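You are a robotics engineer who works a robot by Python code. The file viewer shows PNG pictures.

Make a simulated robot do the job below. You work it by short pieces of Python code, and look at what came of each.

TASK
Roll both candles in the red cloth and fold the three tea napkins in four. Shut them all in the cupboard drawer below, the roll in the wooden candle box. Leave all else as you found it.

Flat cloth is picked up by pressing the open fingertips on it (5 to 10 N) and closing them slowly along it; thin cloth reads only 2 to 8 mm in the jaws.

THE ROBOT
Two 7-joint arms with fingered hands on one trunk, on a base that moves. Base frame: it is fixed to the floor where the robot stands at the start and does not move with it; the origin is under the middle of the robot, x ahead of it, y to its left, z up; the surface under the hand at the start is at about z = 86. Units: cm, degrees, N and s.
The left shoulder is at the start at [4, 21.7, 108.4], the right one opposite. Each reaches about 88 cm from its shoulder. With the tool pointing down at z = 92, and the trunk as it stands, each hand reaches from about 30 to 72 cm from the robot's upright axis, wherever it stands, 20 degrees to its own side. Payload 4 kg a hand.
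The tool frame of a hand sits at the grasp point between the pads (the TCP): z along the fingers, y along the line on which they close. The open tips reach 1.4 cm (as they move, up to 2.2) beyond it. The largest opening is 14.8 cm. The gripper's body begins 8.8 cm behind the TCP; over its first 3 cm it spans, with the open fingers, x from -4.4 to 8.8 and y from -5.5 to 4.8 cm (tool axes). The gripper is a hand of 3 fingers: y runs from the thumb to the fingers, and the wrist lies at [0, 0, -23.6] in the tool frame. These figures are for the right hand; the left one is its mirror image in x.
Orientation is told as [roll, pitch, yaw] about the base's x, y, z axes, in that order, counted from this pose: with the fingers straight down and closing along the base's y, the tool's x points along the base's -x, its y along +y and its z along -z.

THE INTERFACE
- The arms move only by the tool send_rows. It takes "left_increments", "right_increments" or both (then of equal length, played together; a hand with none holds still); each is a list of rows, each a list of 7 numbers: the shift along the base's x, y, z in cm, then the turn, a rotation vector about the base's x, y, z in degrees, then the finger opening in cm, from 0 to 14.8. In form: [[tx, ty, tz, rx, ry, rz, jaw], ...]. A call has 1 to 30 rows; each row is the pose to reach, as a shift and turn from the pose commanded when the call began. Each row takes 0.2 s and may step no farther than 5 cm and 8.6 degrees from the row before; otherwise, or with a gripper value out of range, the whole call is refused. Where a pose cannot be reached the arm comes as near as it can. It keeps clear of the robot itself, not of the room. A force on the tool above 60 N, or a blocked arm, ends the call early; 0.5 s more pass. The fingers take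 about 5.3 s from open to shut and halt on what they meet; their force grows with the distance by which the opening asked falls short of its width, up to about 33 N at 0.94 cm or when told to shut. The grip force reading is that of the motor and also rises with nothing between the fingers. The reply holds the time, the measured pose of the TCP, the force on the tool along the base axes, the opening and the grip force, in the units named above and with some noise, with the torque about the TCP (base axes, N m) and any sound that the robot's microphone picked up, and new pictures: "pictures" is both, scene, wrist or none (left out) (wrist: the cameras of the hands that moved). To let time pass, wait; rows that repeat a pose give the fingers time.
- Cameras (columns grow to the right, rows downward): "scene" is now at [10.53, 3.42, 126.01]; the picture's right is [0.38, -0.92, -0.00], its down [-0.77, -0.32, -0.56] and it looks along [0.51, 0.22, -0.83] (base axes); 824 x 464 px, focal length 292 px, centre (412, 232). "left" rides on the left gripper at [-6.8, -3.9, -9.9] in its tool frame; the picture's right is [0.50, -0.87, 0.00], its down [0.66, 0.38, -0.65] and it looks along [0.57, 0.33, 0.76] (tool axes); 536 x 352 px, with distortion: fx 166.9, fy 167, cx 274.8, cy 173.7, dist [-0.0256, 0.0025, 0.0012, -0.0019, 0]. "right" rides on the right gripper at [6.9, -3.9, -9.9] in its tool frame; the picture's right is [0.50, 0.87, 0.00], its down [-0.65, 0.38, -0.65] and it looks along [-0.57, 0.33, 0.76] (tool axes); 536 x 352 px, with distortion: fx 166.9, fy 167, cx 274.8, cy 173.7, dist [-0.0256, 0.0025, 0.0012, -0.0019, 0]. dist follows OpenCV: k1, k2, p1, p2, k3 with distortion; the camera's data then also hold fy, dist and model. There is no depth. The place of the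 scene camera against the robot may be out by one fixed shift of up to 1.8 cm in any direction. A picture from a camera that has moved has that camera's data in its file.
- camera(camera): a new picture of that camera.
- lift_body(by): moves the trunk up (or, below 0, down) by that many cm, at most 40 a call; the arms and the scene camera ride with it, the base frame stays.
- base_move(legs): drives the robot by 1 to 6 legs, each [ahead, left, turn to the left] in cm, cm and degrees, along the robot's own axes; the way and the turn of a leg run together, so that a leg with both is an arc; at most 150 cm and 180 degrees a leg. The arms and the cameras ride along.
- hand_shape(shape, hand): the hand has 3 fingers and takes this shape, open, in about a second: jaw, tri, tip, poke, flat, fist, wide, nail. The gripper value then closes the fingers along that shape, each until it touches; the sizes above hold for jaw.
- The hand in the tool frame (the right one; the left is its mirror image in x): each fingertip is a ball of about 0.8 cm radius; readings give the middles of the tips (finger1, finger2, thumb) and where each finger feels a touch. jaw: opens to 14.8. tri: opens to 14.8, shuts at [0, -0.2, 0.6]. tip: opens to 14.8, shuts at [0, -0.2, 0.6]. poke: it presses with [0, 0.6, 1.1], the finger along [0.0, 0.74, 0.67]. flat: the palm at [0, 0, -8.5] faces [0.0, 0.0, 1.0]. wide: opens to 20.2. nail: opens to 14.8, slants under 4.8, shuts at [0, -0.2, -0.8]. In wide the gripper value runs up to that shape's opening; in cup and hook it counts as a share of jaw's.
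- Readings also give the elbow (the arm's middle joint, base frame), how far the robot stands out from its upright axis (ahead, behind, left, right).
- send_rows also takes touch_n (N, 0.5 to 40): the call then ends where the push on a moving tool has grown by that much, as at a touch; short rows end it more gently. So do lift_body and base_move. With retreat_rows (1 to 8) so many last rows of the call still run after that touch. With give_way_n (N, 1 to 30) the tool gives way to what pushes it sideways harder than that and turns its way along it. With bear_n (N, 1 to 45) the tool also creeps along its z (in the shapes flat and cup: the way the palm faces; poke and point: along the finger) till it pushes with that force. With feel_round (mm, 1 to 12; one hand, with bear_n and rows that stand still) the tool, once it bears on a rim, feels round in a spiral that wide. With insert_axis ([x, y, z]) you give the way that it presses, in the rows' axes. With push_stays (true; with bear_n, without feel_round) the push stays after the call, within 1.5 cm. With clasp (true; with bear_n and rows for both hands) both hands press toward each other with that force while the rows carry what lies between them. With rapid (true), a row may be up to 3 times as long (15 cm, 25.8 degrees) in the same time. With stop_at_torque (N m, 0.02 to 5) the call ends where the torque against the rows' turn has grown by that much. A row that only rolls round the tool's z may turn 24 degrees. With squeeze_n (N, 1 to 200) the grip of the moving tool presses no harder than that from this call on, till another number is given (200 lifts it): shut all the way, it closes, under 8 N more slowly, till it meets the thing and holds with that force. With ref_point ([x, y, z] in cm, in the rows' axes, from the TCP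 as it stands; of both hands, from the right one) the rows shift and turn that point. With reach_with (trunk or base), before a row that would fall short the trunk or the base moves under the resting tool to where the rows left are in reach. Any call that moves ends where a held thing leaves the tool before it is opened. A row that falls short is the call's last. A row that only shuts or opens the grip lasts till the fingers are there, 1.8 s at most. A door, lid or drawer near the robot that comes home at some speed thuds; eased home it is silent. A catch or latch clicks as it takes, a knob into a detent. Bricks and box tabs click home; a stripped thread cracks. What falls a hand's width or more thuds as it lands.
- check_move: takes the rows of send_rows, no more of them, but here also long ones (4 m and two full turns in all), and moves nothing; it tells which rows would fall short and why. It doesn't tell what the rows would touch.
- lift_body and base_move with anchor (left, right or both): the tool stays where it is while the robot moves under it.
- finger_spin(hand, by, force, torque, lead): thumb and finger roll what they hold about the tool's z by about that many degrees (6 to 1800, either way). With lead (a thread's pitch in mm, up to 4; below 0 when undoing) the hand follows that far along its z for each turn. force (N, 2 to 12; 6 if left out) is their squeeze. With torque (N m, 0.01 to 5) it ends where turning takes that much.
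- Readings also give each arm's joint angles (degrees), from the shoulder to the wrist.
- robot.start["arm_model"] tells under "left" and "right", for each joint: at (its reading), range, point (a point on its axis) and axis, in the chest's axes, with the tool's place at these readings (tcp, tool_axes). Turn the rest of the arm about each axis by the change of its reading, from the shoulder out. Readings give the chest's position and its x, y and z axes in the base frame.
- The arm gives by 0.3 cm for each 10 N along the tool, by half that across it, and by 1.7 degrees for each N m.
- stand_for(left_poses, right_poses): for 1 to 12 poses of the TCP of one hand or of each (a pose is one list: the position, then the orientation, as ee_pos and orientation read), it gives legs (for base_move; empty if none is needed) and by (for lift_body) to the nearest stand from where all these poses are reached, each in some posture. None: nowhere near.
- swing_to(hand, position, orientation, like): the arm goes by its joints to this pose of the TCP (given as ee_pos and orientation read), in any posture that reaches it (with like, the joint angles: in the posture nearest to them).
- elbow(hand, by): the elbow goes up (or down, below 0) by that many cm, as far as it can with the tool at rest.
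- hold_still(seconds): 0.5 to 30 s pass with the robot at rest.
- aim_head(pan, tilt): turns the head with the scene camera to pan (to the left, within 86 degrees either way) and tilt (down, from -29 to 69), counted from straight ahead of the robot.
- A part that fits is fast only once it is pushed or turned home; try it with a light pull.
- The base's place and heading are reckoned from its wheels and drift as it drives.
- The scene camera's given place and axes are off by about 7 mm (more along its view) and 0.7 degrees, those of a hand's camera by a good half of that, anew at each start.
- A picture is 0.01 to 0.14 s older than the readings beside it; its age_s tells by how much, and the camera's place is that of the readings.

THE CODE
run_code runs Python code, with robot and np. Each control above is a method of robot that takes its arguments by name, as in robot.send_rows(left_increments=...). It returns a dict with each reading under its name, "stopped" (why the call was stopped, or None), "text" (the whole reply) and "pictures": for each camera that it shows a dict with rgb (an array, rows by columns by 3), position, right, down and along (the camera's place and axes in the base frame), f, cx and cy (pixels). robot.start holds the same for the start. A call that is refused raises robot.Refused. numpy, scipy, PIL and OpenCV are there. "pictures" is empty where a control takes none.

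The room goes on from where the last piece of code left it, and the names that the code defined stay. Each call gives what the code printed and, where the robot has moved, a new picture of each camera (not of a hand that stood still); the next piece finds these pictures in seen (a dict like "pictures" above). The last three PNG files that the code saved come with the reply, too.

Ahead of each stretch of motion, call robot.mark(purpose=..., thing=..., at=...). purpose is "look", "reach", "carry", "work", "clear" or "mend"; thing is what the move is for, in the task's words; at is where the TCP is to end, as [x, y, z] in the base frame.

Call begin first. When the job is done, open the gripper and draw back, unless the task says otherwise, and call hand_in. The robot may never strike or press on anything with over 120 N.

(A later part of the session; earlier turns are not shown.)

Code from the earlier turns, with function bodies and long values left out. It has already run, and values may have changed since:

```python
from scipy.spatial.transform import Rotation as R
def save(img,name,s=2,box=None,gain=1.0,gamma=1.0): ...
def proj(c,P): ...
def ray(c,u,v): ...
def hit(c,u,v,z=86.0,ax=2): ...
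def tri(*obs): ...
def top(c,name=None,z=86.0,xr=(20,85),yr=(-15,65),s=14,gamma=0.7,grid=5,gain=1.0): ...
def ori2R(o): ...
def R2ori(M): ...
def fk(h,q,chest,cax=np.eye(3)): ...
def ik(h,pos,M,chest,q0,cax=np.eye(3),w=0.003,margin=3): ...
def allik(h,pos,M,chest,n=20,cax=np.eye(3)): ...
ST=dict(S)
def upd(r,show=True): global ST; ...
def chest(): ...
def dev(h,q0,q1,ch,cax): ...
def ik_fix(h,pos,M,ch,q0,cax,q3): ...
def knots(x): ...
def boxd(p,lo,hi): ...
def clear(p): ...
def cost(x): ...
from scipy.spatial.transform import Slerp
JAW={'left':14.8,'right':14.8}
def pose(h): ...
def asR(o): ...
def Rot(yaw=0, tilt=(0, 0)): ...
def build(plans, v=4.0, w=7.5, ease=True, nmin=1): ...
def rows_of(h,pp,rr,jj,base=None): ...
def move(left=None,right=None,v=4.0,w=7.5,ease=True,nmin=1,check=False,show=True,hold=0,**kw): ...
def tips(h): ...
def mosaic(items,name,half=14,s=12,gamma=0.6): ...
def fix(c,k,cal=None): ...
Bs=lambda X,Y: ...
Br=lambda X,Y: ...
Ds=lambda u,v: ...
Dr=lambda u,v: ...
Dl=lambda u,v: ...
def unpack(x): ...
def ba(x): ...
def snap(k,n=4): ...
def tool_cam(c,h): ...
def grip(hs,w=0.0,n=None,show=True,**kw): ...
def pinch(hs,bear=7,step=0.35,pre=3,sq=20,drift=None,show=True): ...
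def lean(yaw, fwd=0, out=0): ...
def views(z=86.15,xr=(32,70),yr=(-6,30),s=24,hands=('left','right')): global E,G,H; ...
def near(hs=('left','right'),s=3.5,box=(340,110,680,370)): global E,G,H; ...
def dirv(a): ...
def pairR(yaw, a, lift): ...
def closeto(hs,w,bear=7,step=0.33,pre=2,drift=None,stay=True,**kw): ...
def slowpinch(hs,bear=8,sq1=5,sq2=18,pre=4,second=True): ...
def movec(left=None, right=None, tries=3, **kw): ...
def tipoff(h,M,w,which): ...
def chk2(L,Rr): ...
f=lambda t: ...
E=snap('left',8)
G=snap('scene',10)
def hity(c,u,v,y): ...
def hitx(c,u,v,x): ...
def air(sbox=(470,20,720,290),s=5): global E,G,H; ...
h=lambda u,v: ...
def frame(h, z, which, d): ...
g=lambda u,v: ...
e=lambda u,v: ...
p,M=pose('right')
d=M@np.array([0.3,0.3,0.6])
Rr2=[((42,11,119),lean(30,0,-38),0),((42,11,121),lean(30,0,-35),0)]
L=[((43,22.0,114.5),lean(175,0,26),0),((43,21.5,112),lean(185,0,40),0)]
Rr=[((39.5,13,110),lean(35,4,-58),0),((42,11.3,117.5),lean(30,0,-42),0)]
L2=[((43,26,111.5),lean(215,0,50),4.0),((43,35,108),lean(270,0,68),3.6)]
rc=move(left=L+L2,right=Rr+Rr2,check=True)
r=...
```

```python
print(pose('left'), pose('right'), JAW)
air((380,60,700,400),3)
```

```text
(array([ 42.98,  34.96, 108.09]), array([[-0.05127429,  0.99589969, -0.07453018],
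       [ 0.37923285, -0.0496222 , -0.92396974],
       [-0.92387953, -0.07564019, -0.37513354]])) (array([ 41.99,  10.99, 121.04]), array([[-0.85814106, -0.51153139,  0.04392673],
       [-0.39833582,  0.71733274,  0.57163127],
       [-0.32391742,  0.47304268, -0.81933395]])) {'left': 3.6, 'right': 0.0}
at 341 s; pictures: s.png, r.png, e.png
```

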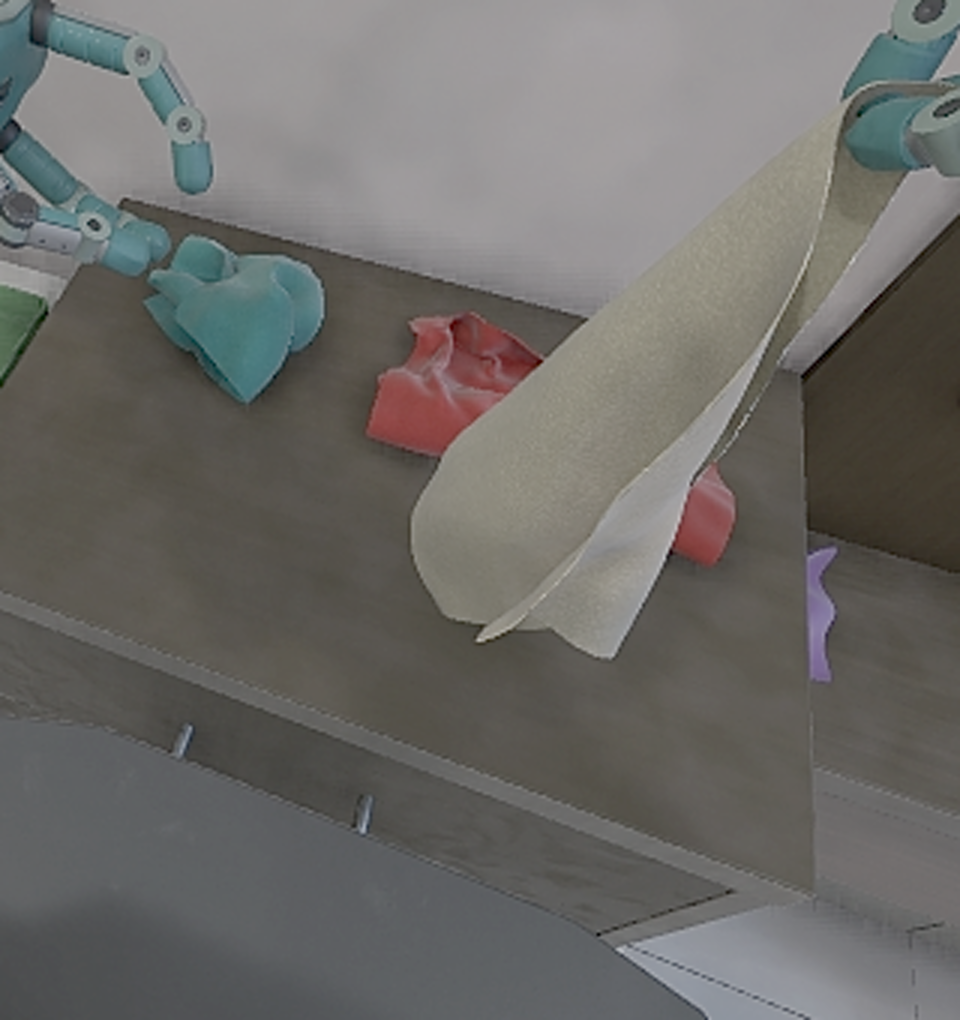

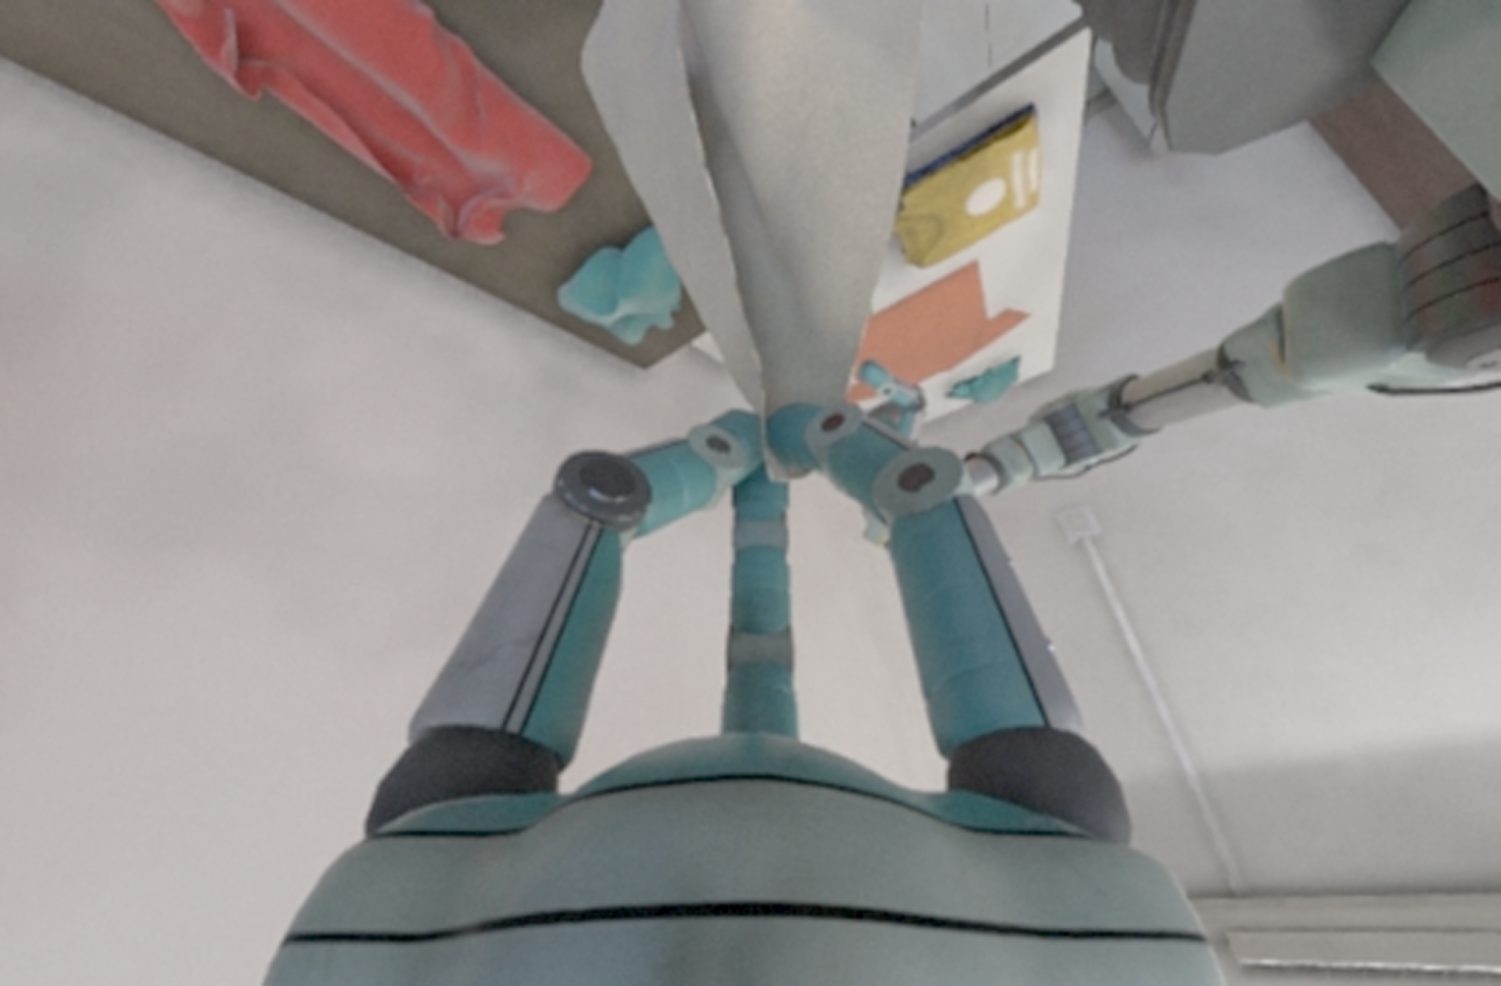

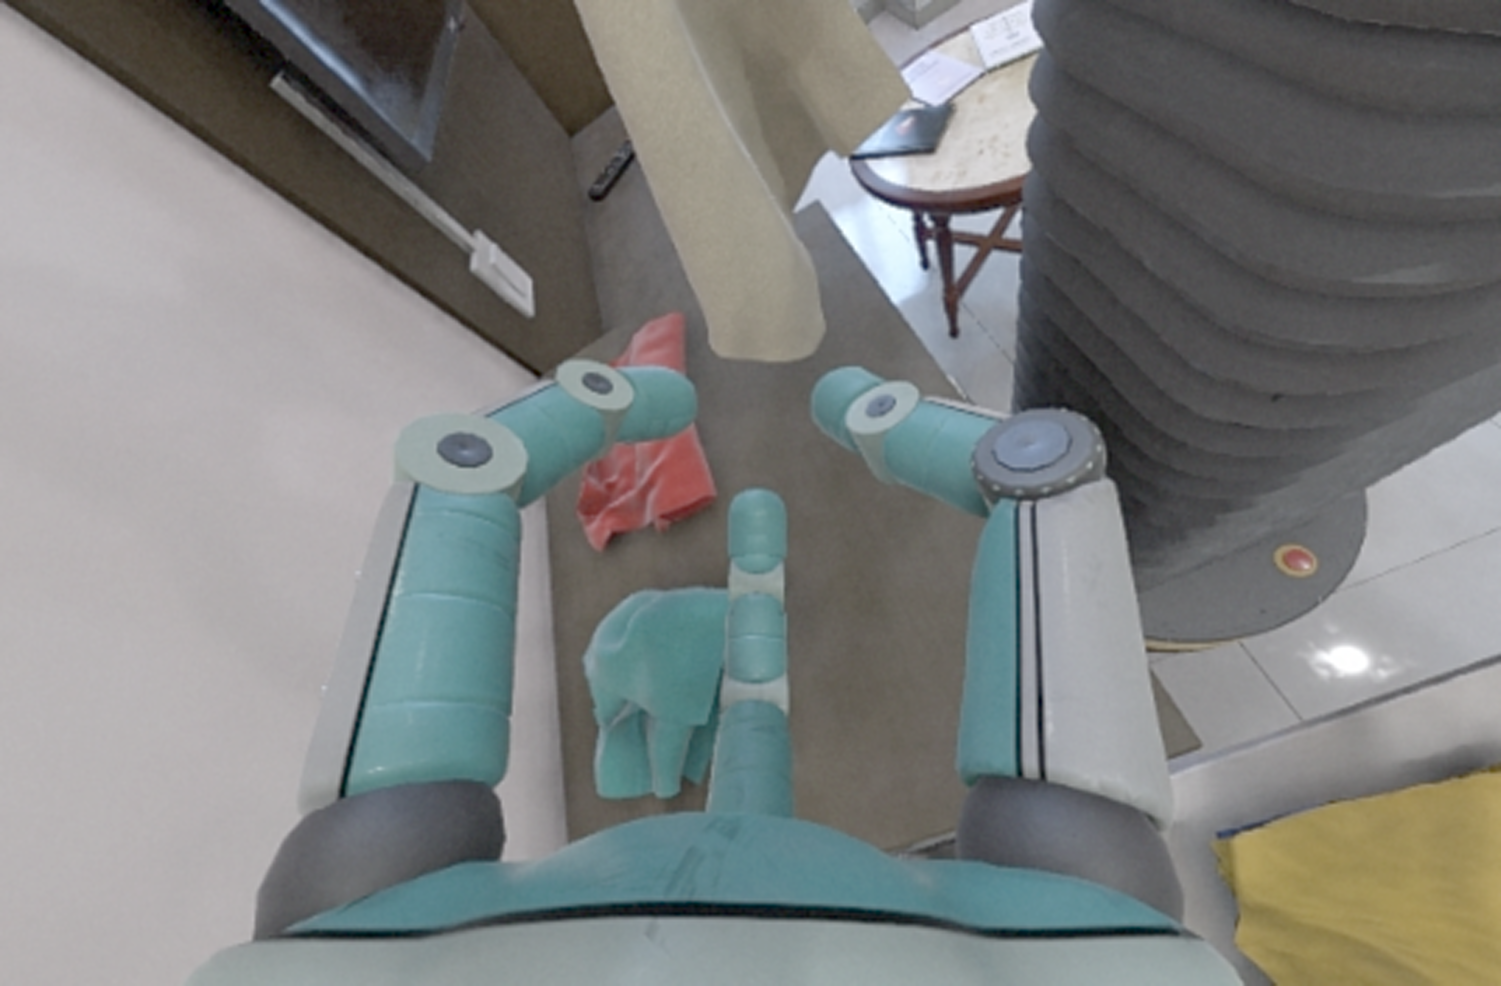

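```python
gs={'A':(539.3,273.3),'B':(584.3,279),'C':(565,269.3),'D':(528,266),'E':(517.5,235)}
es={'a':(325.7,33.9),'b':(301.8,54.3),'c':(256.4,126.8),'d':(292.9,121.4),'e':(284,75)}
for k,a in gs.items():
    for l,b in es.items():
        p,res=tri((G,*a),(E,*b))
        if res.max()<1.2: print(k,l,p,res,'dist from TCP',np.linalg.norm(p-pose('right')[0]).round(1))
save(G,'s.png',8,box=(505,170,625,290),gamma=0.55)
save(E,'e.png',7,box=(190,0,350,140),gamma=0.7)
```

```text
A a [ 30.86  14.7  103.28] [0.06 0.06] dist from TCP 21.3
A d [40.87 11.5  87.24] [0.09 0.09] dist from TCP 33.8
B b [34.34  8.89 99.65] [0.54 0.54] dist from TCP 22.8
B e [38.05  6.86 95.74] [0.42 0.42] dist from TCP 25.9
C b [ 34.44  11.4  100.68] [0.06 0.06] dist from TCP 21.7
C e [37.85  9.87 97.25] [0.87 0.87] dist from TCP 24.2
D a [ 31.11  16.1  103.84] [0.31 0.31] dist from TCP 21.0
D d [40.55 13.76 89.16] [0.28 0.28] dist from TCP 32.0
E a [ 32.59  18.98 105.94] [0.34 0.34] dist from TCP 19.5
E b [ 35.12  18.3  104.06] [0.65 0.65] dist from TCP 19.7
E d [40.99 18.16 94.59] [0.61 0.61] dist from TCP 27.4
at 341 s; pictures: s.png, e.png
```

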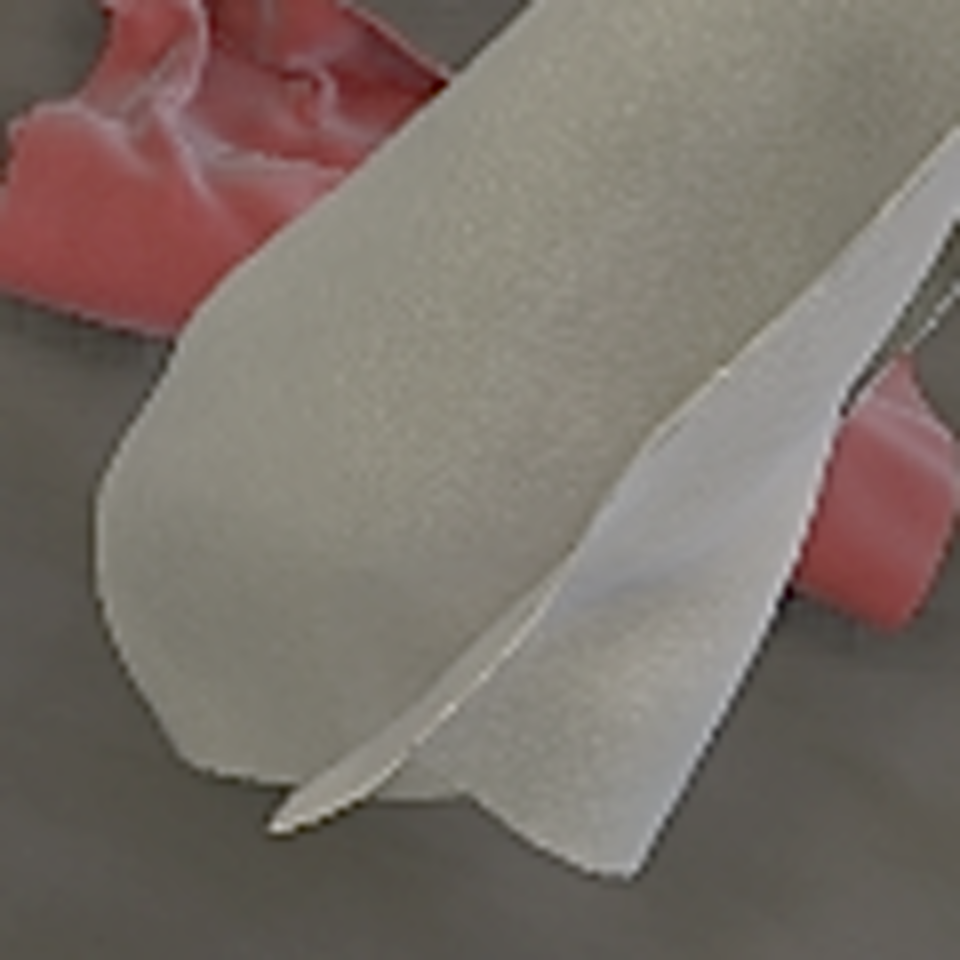

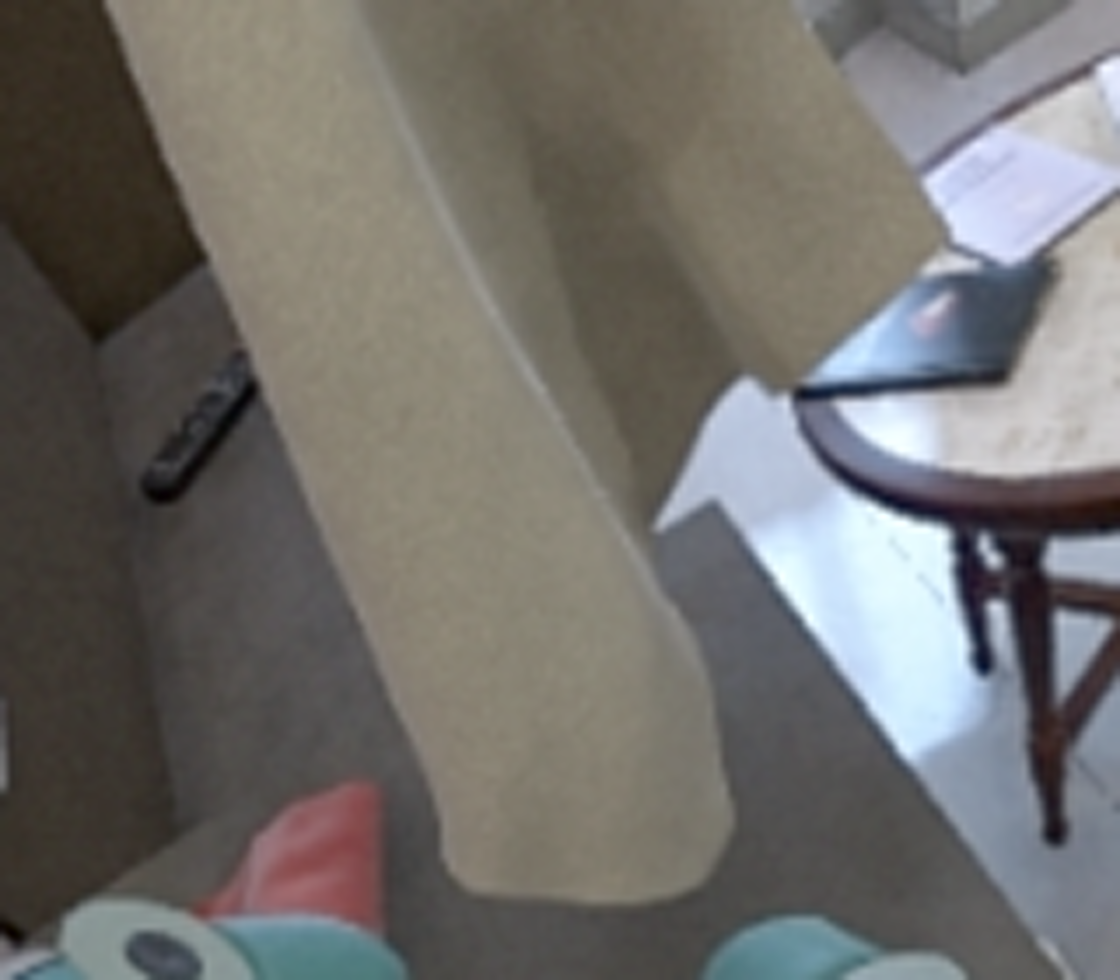

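```python
U=dirv(3.2); V=dirv(93.2); C0=np.array([34.6,-7.3,0])
def cp(a,b,z): return C0+a*U+b*V+np.array([0,0,z])
def ab(p): p=np.array(p,float); return np.round([(p-C0)@U,(p-C0)@V,p[2]],2)
def simpath(h,wps,q=None,start=None,ch=None,show=True):
    c,cax=chest(); cax=np.array(cax)
    if ch is not None: c=np.array(ch,float)
    q=np.array(ST[h+'_joint angles'] if q is None else q,float); p0,M0=pose(h) if start is None else start
    for p1,M1 in wps:
        p1=np.array(p1,float); sl=Slerp([0,1],R.from_matrix([M0,M1])); n=int(max(np.linalg.norm(p1-p0)/3,np.degrees(R.from_matrix(M1@M0.T).magnitude())/8,1))+1; em=0
        for s in np.linspace(0,1,n+1)[1:]:
            q,e=ik(h,p0+(p1-p0)*s,sl(s).as_matrix(),c,q,cax); em=max(em,e)
        pts=fk(h,q,c,cax)[2]
        if show: print(h[0],p1.round(1),'q',q.round(0),'err %.2f'%em,'elb',pts[3].round(0),'wr',pts[5].round(0))
        p0,M0=p1,M1
    return q
Rz=lambda a:R.from_rotvec([0,0,a],degrees=True).as_matrix()
A1=np.array([39.2,18.8,105.3]); zd=dirv(-68)*np.cos(np.radians(8))+[0,0,-np.sin(np.radians(8))]
for wh,yaw in (('th',273),('f1',153)):
    print(wh); Mg=frame('left',zd,wh,dirv(203))
    simpath('left',[(A1-6*zd,Mg),(A1+2*zd,Mg),(cp(5,17,112),lean(yaw,0,35)),(cp(13,17,99),lean(yaw,0,30)),(cp(3,17,88.5),lean(yaw,20,28))])
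simpath('right',[((47,10,123),Rz(-30)@pose('right')[1]),(cp(5,-1,112),lean(33,0,-35)),(cp(13,-1,99),lean(33,0,-30)),(cp(3,-1,88.5),lean(33,20,-28))])
```

```text
th
Traceback (most recent call last):
  File "code115", line 19, in <module>
    print(wh); Mg=frame('left',zd,wh,dirv(203))
                  ~~~~~^^^^^^^^^^^^^^^^^^^^^^^^
  File "code107", line 5, in frame
    t=np.array({'f1':[sx*0.866,0.5,0],'f2':[-sx*0.866,0.5,0],'th':[0,-1,0]}[which]); t/=np.linalg.norm(t)
                                                                                     ^^^^^^^^^^^^^^^^^^^^
numpy._core._exceptions._UFuncOutputCastingError: Cannot cast ufunc 'divide' output from dtype('float64') to dtype('int64') with casting rule 'same_kind'
at 341 s; pictures: none, as the robot has not moved
```

```python
def frame(h,z,which,d):
    z=np.array(z,float); z/=np.linalg.norm(z); d=np.array(d,float); d=d-z*(d@z); d/=np.linalg.norm(d)
    sx=1 if h=='right' else -1
    t=np.array({'f1':[sx*0.866,0.5,0],'f2':[-sx*0.866,0.5,0],'th':[0,-1,0]}[which],float); t/=np.linalg.norm(t)
    A=np.stack([t,np.cross([0,0,1],t),[0,0,1]],1); B=np.stack([d,np.cross(z,d),z],1)
    return B@A.T
for wh,yaw in (('th',273),('f1',153)):
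    print(wh); Mg=frame('left',zd,wh,dirv(203))
    simpath('left',[(A1-6*zd,Mg),(A1+2*zd,Mg),(cp(5,17,112),lean(yaw,0,35)),(cp(13,17,99),lean(yaw,0,30)),(cp(3,17,88.5),lean(yaw,20,28))])
simpath('right',[((47,10,123),Rz(-30)@pose('right')[1]),(cp(5,-1,112),lean(33,0,-35)),(cp(13,-1,99),lean(33,0,-30)),(cp(3,-1,88.5),lean(33,20,-28))])
```

```text
th
l [ 37.   24.3 106.1] q [ 41.  60. -50. 141.  82. -26.  93.] err 0.01 elb [ 15.  70. 104.] wr [ 28.  46. 109.]
l [ 39.9  17.  105. ] q [ 42.  41. -50. 136.  68. -39. 109.] err 0.00 elb [21. 62. 97.] wr [ 31.  39. 108.]
l [ 38.6  10.  112. ] q [ 97.  19. -72. 113. 125. -84. 120.] err 0.00 elb [ 36.  50. 123.] wr [ 38.  23. 131.]
l [46.6 10.4 99. ] q [ 83.  16. -78.  99. 115. -85. 105.] err 0.00 elb [ 37.  48. 114.] wr [ 46.  22. 119.]
l [36.6  9.8 88.5] q [ 69.  16. -90. 130.  72. -94. 136.] err 0.00 elb [ 35.  48. 105.] wr [ 29.  20. 108.]
f1
l [ 37.   24.3 106.1] q [ 29.  52. -33. 141.  90. -40. -29.] err 0.00 elb [14. 67. 98.] wr [ 28.  46. 109.]
l [ 39.9  17.  105. ] q [ 34.  36. -39. 136.  76. -50. -17.] err 0.00 elb [20. 59. 93.] wr [ 31.  39. 108.]
l [ 38.6  10.  112. ] q [ 92.  18. -66. 113. 125. -92.   4.] err 0.00 elb [ 37.  49. 120.] wr [ 38.  23. 131.]
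l [46.6 10.4 99. ] q [ 78.  15. -71.  99. 114. -93. -12.] err 0.00 elb [ 37.  47. 111.] wr [ 46.  22. 119.]
l [36.6  9.8 88.5] q [  63.   15.  -83.  130.   74. -101.   13.] err 0.00 elb [ 34.  47. 102.] wr [ 29.  20. 108.]
r [ 47.  10. 123.] q [ 157.   32. -137.  110.  -49.   49.  126.] err 0.00 elb [ 21. -21. 146.] wr [ 39.  -1. 142.]
r [ 39.6  -8.  112. ] q [ 152.   65. -144.  112.  -61.   81.   65.] err 0.00 elb [ 17. -37. 131.] wr [ 40. -22. 131.]
r [47.6 -7.6 99. ] q [ 127.   56. -142.  101.  -59.   63.   61.] err 0.00 elb [ 26. -33. 129.] wr [ 48. -19. 119.]
r [37.7 -8.1 88.5] q [ 118.   80. -144.  134. -114.   39.   99.] err 0.00 elb [ 15. -40. 119.] wr [ 31. -20. 108.]
at 341 s; pictures: none, as the robot has not moved
```

```python
pR=np.array([50,8,122.]); MR=Rz(-30)@pose('right')[1]
A1=pR+Rz(-30)@(np.array([30.86,14.7,103.28])-pose('right')[0])
Mg=frame('left',zd,'th',dirv(203)); print(A1)
pl=A1-7*zd
rc=move(left=[(pl,Mg,3.6)],right=[(pR,MR,0)],check=True)
if 'every row' in rc['text']:
    robot.mark(purpose='reach',thing='second corner of the beige tea napkin',at=list(map(float,pl)))
    move(left=[(pl,Mg,3.6)],right=[(pR,MR,0)],v=2.5,w=5,hold=3)
    air((430,60,700,320),4)
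```

```text
[ 42.21613726  16.77795425 104.24      ]
6 rows: every row is in reach
left fingertips at the last pose, as now bent (base frame): [[41.2, 22.8, 107.4], [40.9, 23.4, 102.8], [37.4, 21.7, 105.1]]
right fingertips at the last pose, as now bent (base frame): [[49.4, 9.0, 121.3], [50.8, 8.6, 121.7], [50.2, 7.8, 121.1]]
t=343.2 stop=None
  l p=[39.62, 23.21, 105.19] o=[-0.3, -82.1, -67.9] F=[1.0, 0.0, 3.0] w=3.62 g=0.0 q=[54, 59, -66, 136, 74, -17, 95]
  r p=[49.94, 7.92, 122.02] o=[29.6, -19.0, -5.1] F=[-0.7, 2.3, -2.2] w=0.0 g=15.8 q=[145, 39, -123, 106, -67, 61, 129]
   ["left joints allow a turn about the tool's z of: [360.0, -80.0]", "right joints allow a turn about the tool's z of: [60.0, -300.0]"]
at 346 s; pictures: scene, right, left, s.png, r.png, e.png
```

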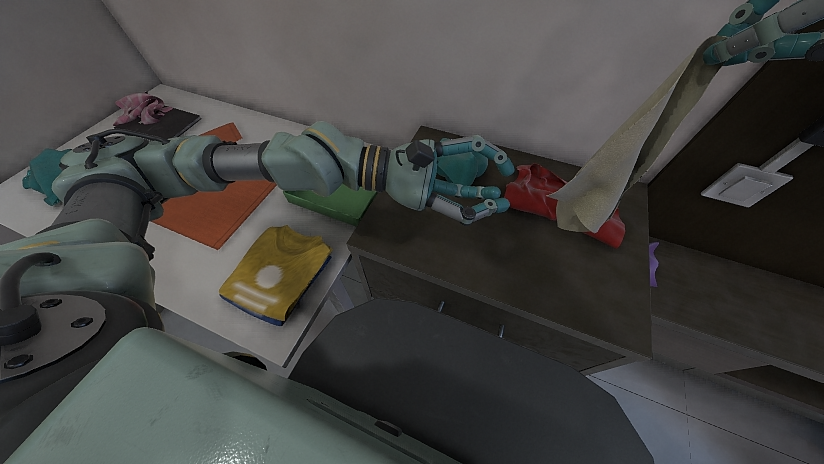

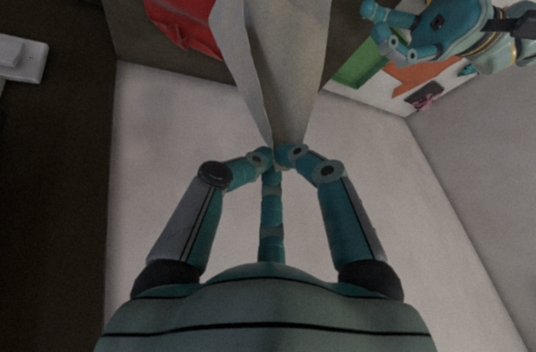

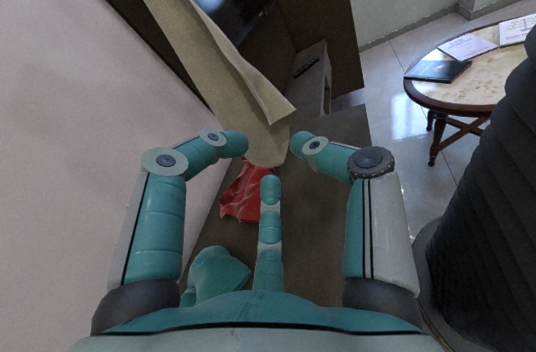

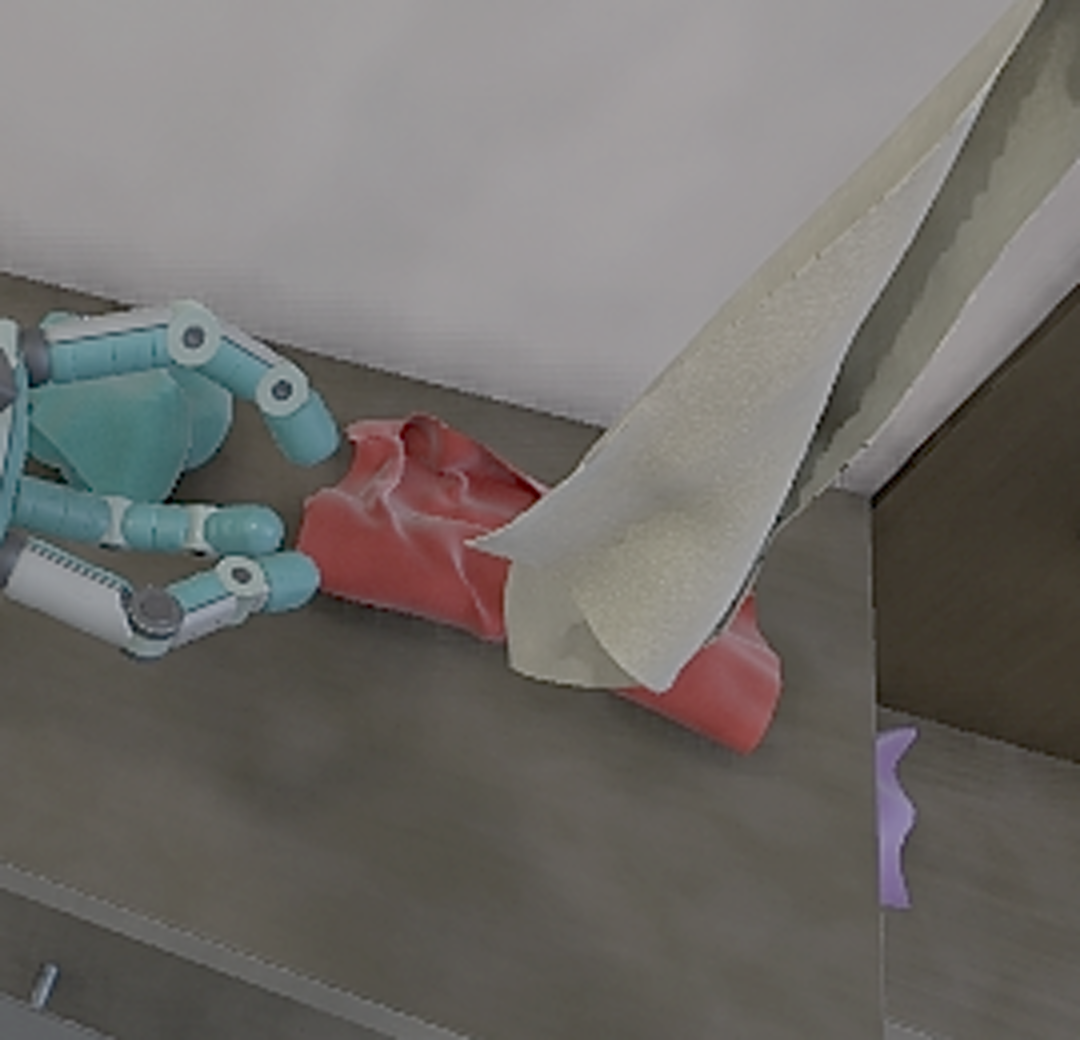

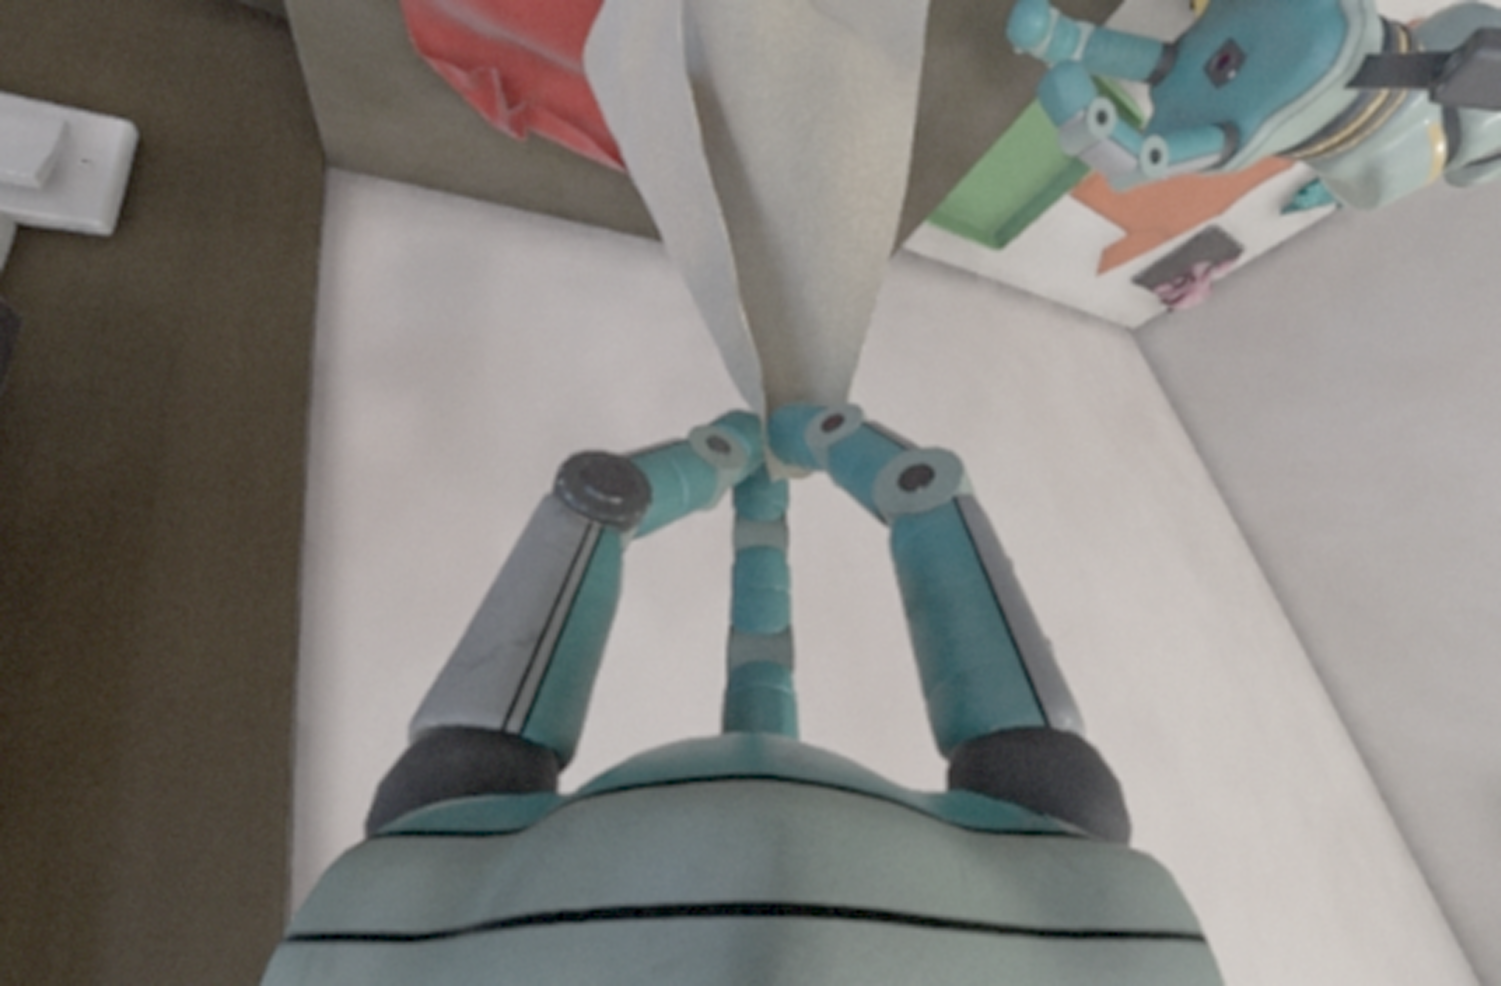

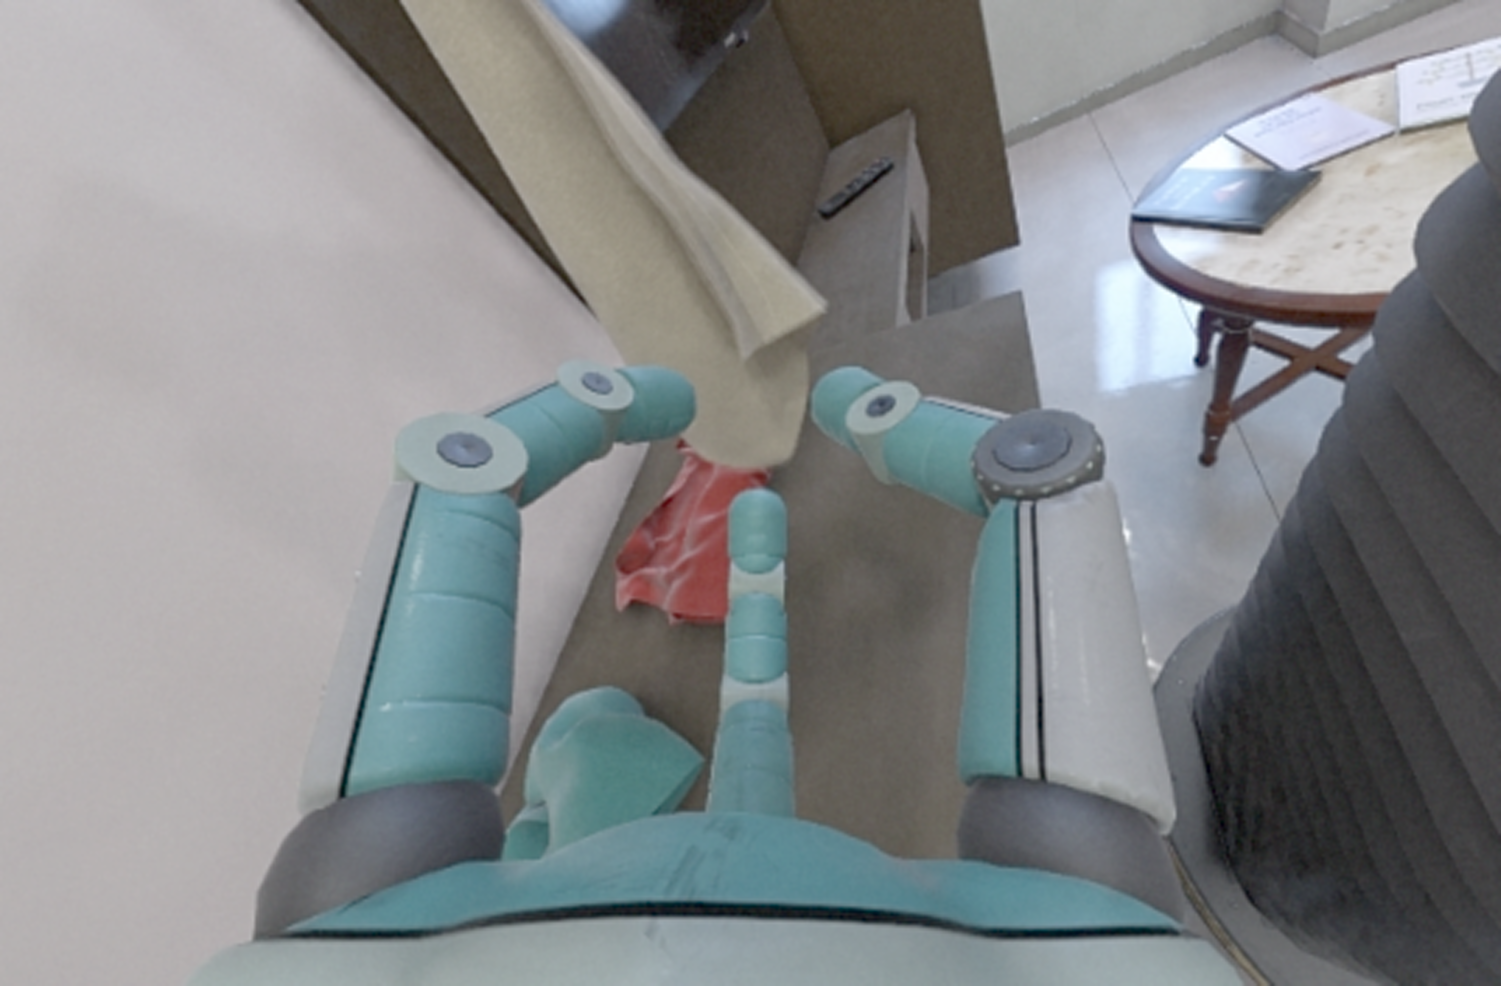

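```python
A,res=tri((G,546.3,195.5),(E,295.7,110)); print(A,res)
def edge_dir(P,o1,o2):
    # direction of an edge leaving P, from one further pixel on it in each of two cameras
    n1=np.cross(P-o1[0]['position'],ray(*o1)); n2=np.cross(P-o2[0]['position'],ray(*o2)); d=np.cross(n1,n2); d/=np.linalg.norm(d)
    u0=proj(o1[0],P); u1=proj(o1[0],P+d)
    if (u1-u0)@(np.array(o1[1:])-u0)<0: d=-d
    return d
e1=edge_dir(A,(G,560,200),(E,275,122.5)); e2=edge_dir(A,(G,562,187),(E,275,88))
print(e1,e2,e1@e2)
n=np.cross(e1,e2); n/=np.linalg.norm(n); d=(e1+e2); d/=np.linalg.norm(d); print('n',n,'d',d)
print(tri((G,570,201.7),(E,267,127.5)), tri((G,577.5,173.7),(E,246.4,62.5)))
save(E,'e.png',8,box=(210,50,330,170),gamma=0.7); save(G,'s.png',10,box=(525,150,625,240),gamma=0.55)
```

```text
[ 39.3   17.26 105.95] [0.84 0.84]
[ 0.74086327 -0.40247429 -0.53771373] [ 0.34472019 -0.4339914   0.83235777] -0.017509295641953863
n [-0.56845288 -0.80214705 -0.1828153 ] d [ 0.77443326 -0.59671768  0.21019309]
(array([ 45.89,  13.01, 101.35]), array([0.22, 0.22])) (array([ 41.73,  15.14, 109.96]), array([0.21, 0.21]))
at 346 s; pictures: e.png, s.png
```

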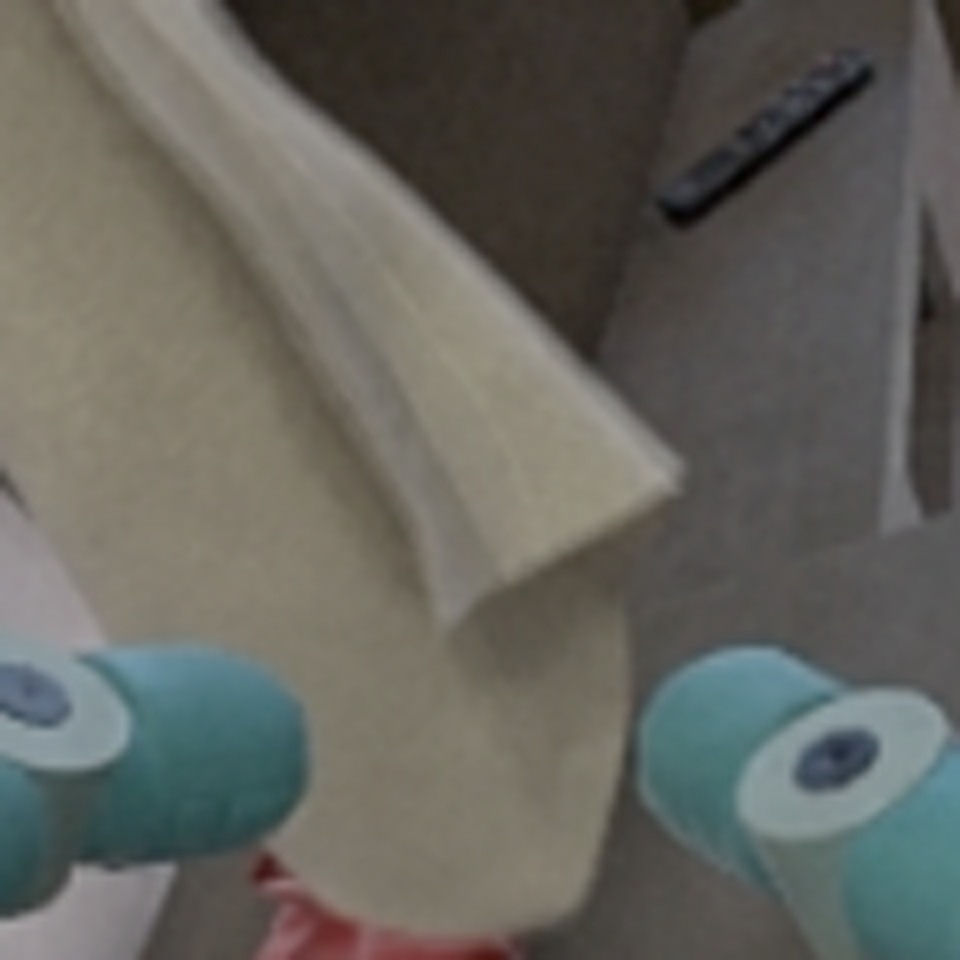

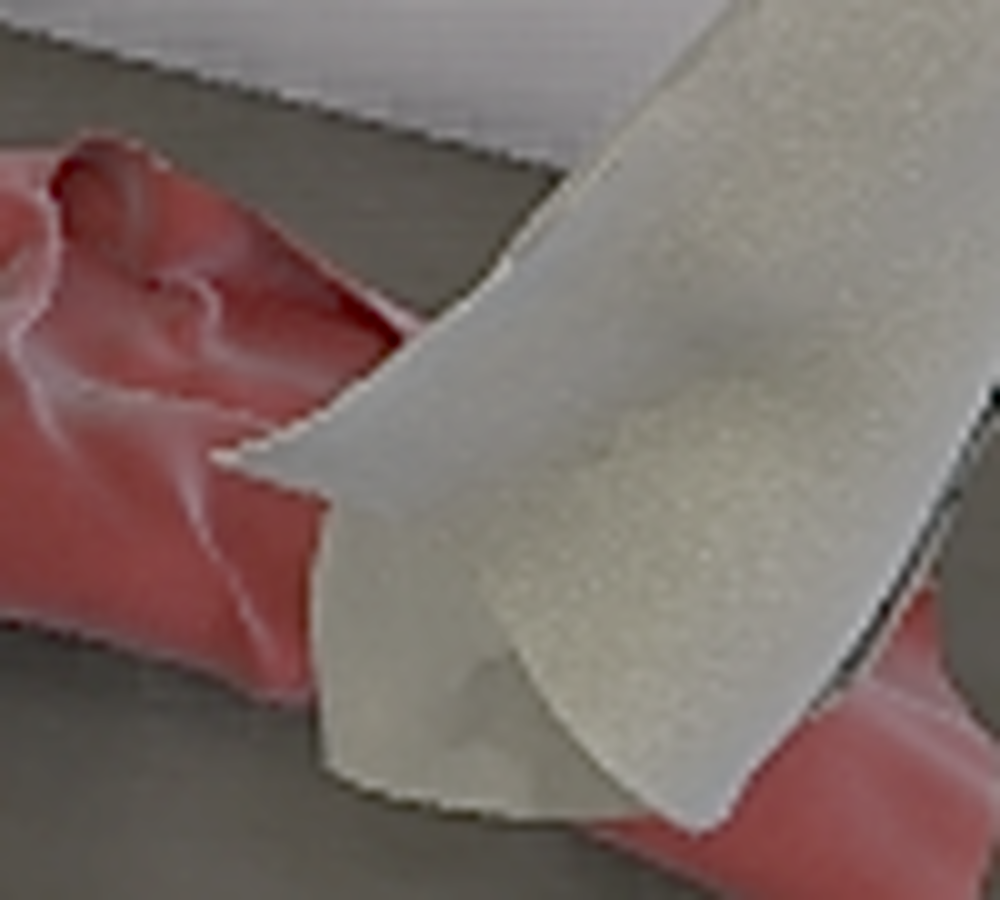

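```python
A,res=tri((G,546.2,195.7),(E,265.9,129)); print(A,res)
print(tri((G,595,232.8),(E,295.3,110)), tri((G,573.5,207),(E,272.5,123)))
e1=edge_dir(A,(G,558,200),(E,272.5,123)); e2=edge_dir(A,(G,562,187.5),(E,261,115))
print(e1,e2,e1@e2)
n=np.cross(e1,e2); n/=np.linalg.norm(n); d=(e1+e2); d/=np.linalg.norm(d); print('n',n,'d',d)
print(np.linalg.norm(A-pose('right')[0]))
```

```text
[ 43.11  16.77 103.72] [0.25 0.25]
(array([43.12,  8.32, 99.8 ]), array([0.19, 0.19])) (array([ 45.11,  12.36, 101.36]), array([0.23, 0.23]))
[-0.1819114  -0.9812398  -0.06384901] [ 0.32356065 -0.67661023  0.6614432 ] 0.5628250151161619
n [-0.83747318  0.12057575  0.53301048] d [ 0.08012058 -0.93772407  0.33801517]
21.44437921694167
at 346 s; pictures: none, as the robot has not moved
```

```python
d=np.array([0.42,-0.87,0.2]); d/=np.linalg.norm(d)
gp=A+2.3*d-0.6*zd
robot.mark(purpose='reach',thing='second corner of the beige tea napkin',at=list(map(float,gp)))
move(left=[(gp-4.5*zd,Mg,3.4),(gp,Mg,3.0)],v=2,w=5,hold=1)
air((480,120,660,280),6); save(E,'e.png',6,box=(190,60,350,200),gamma=0.7)
```

```text
t=348.1 stop=None
  l p=[43.86, 15.29, 104.23] o=[-0.7, -82.0, -67.0] F=[1.2, 0.0, 3.5] w=3.1 g=0.0 q=[50, 40, -61, 129, 62, -31, 110]
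  r p=[49.99, 7.86, 121.99] o=[29.7, -19.0, -5.0] F=[-0.7, 2.4, -2.1] w=0.0 g=15.9 q=[145, 40, -123, 106, -67, 61, 129]
   ["left joints allow a turn about the tool's z of: [360.0, -70.0]"]
at 348 s; pictures: scene, left, s.png, r.png, e.png
```

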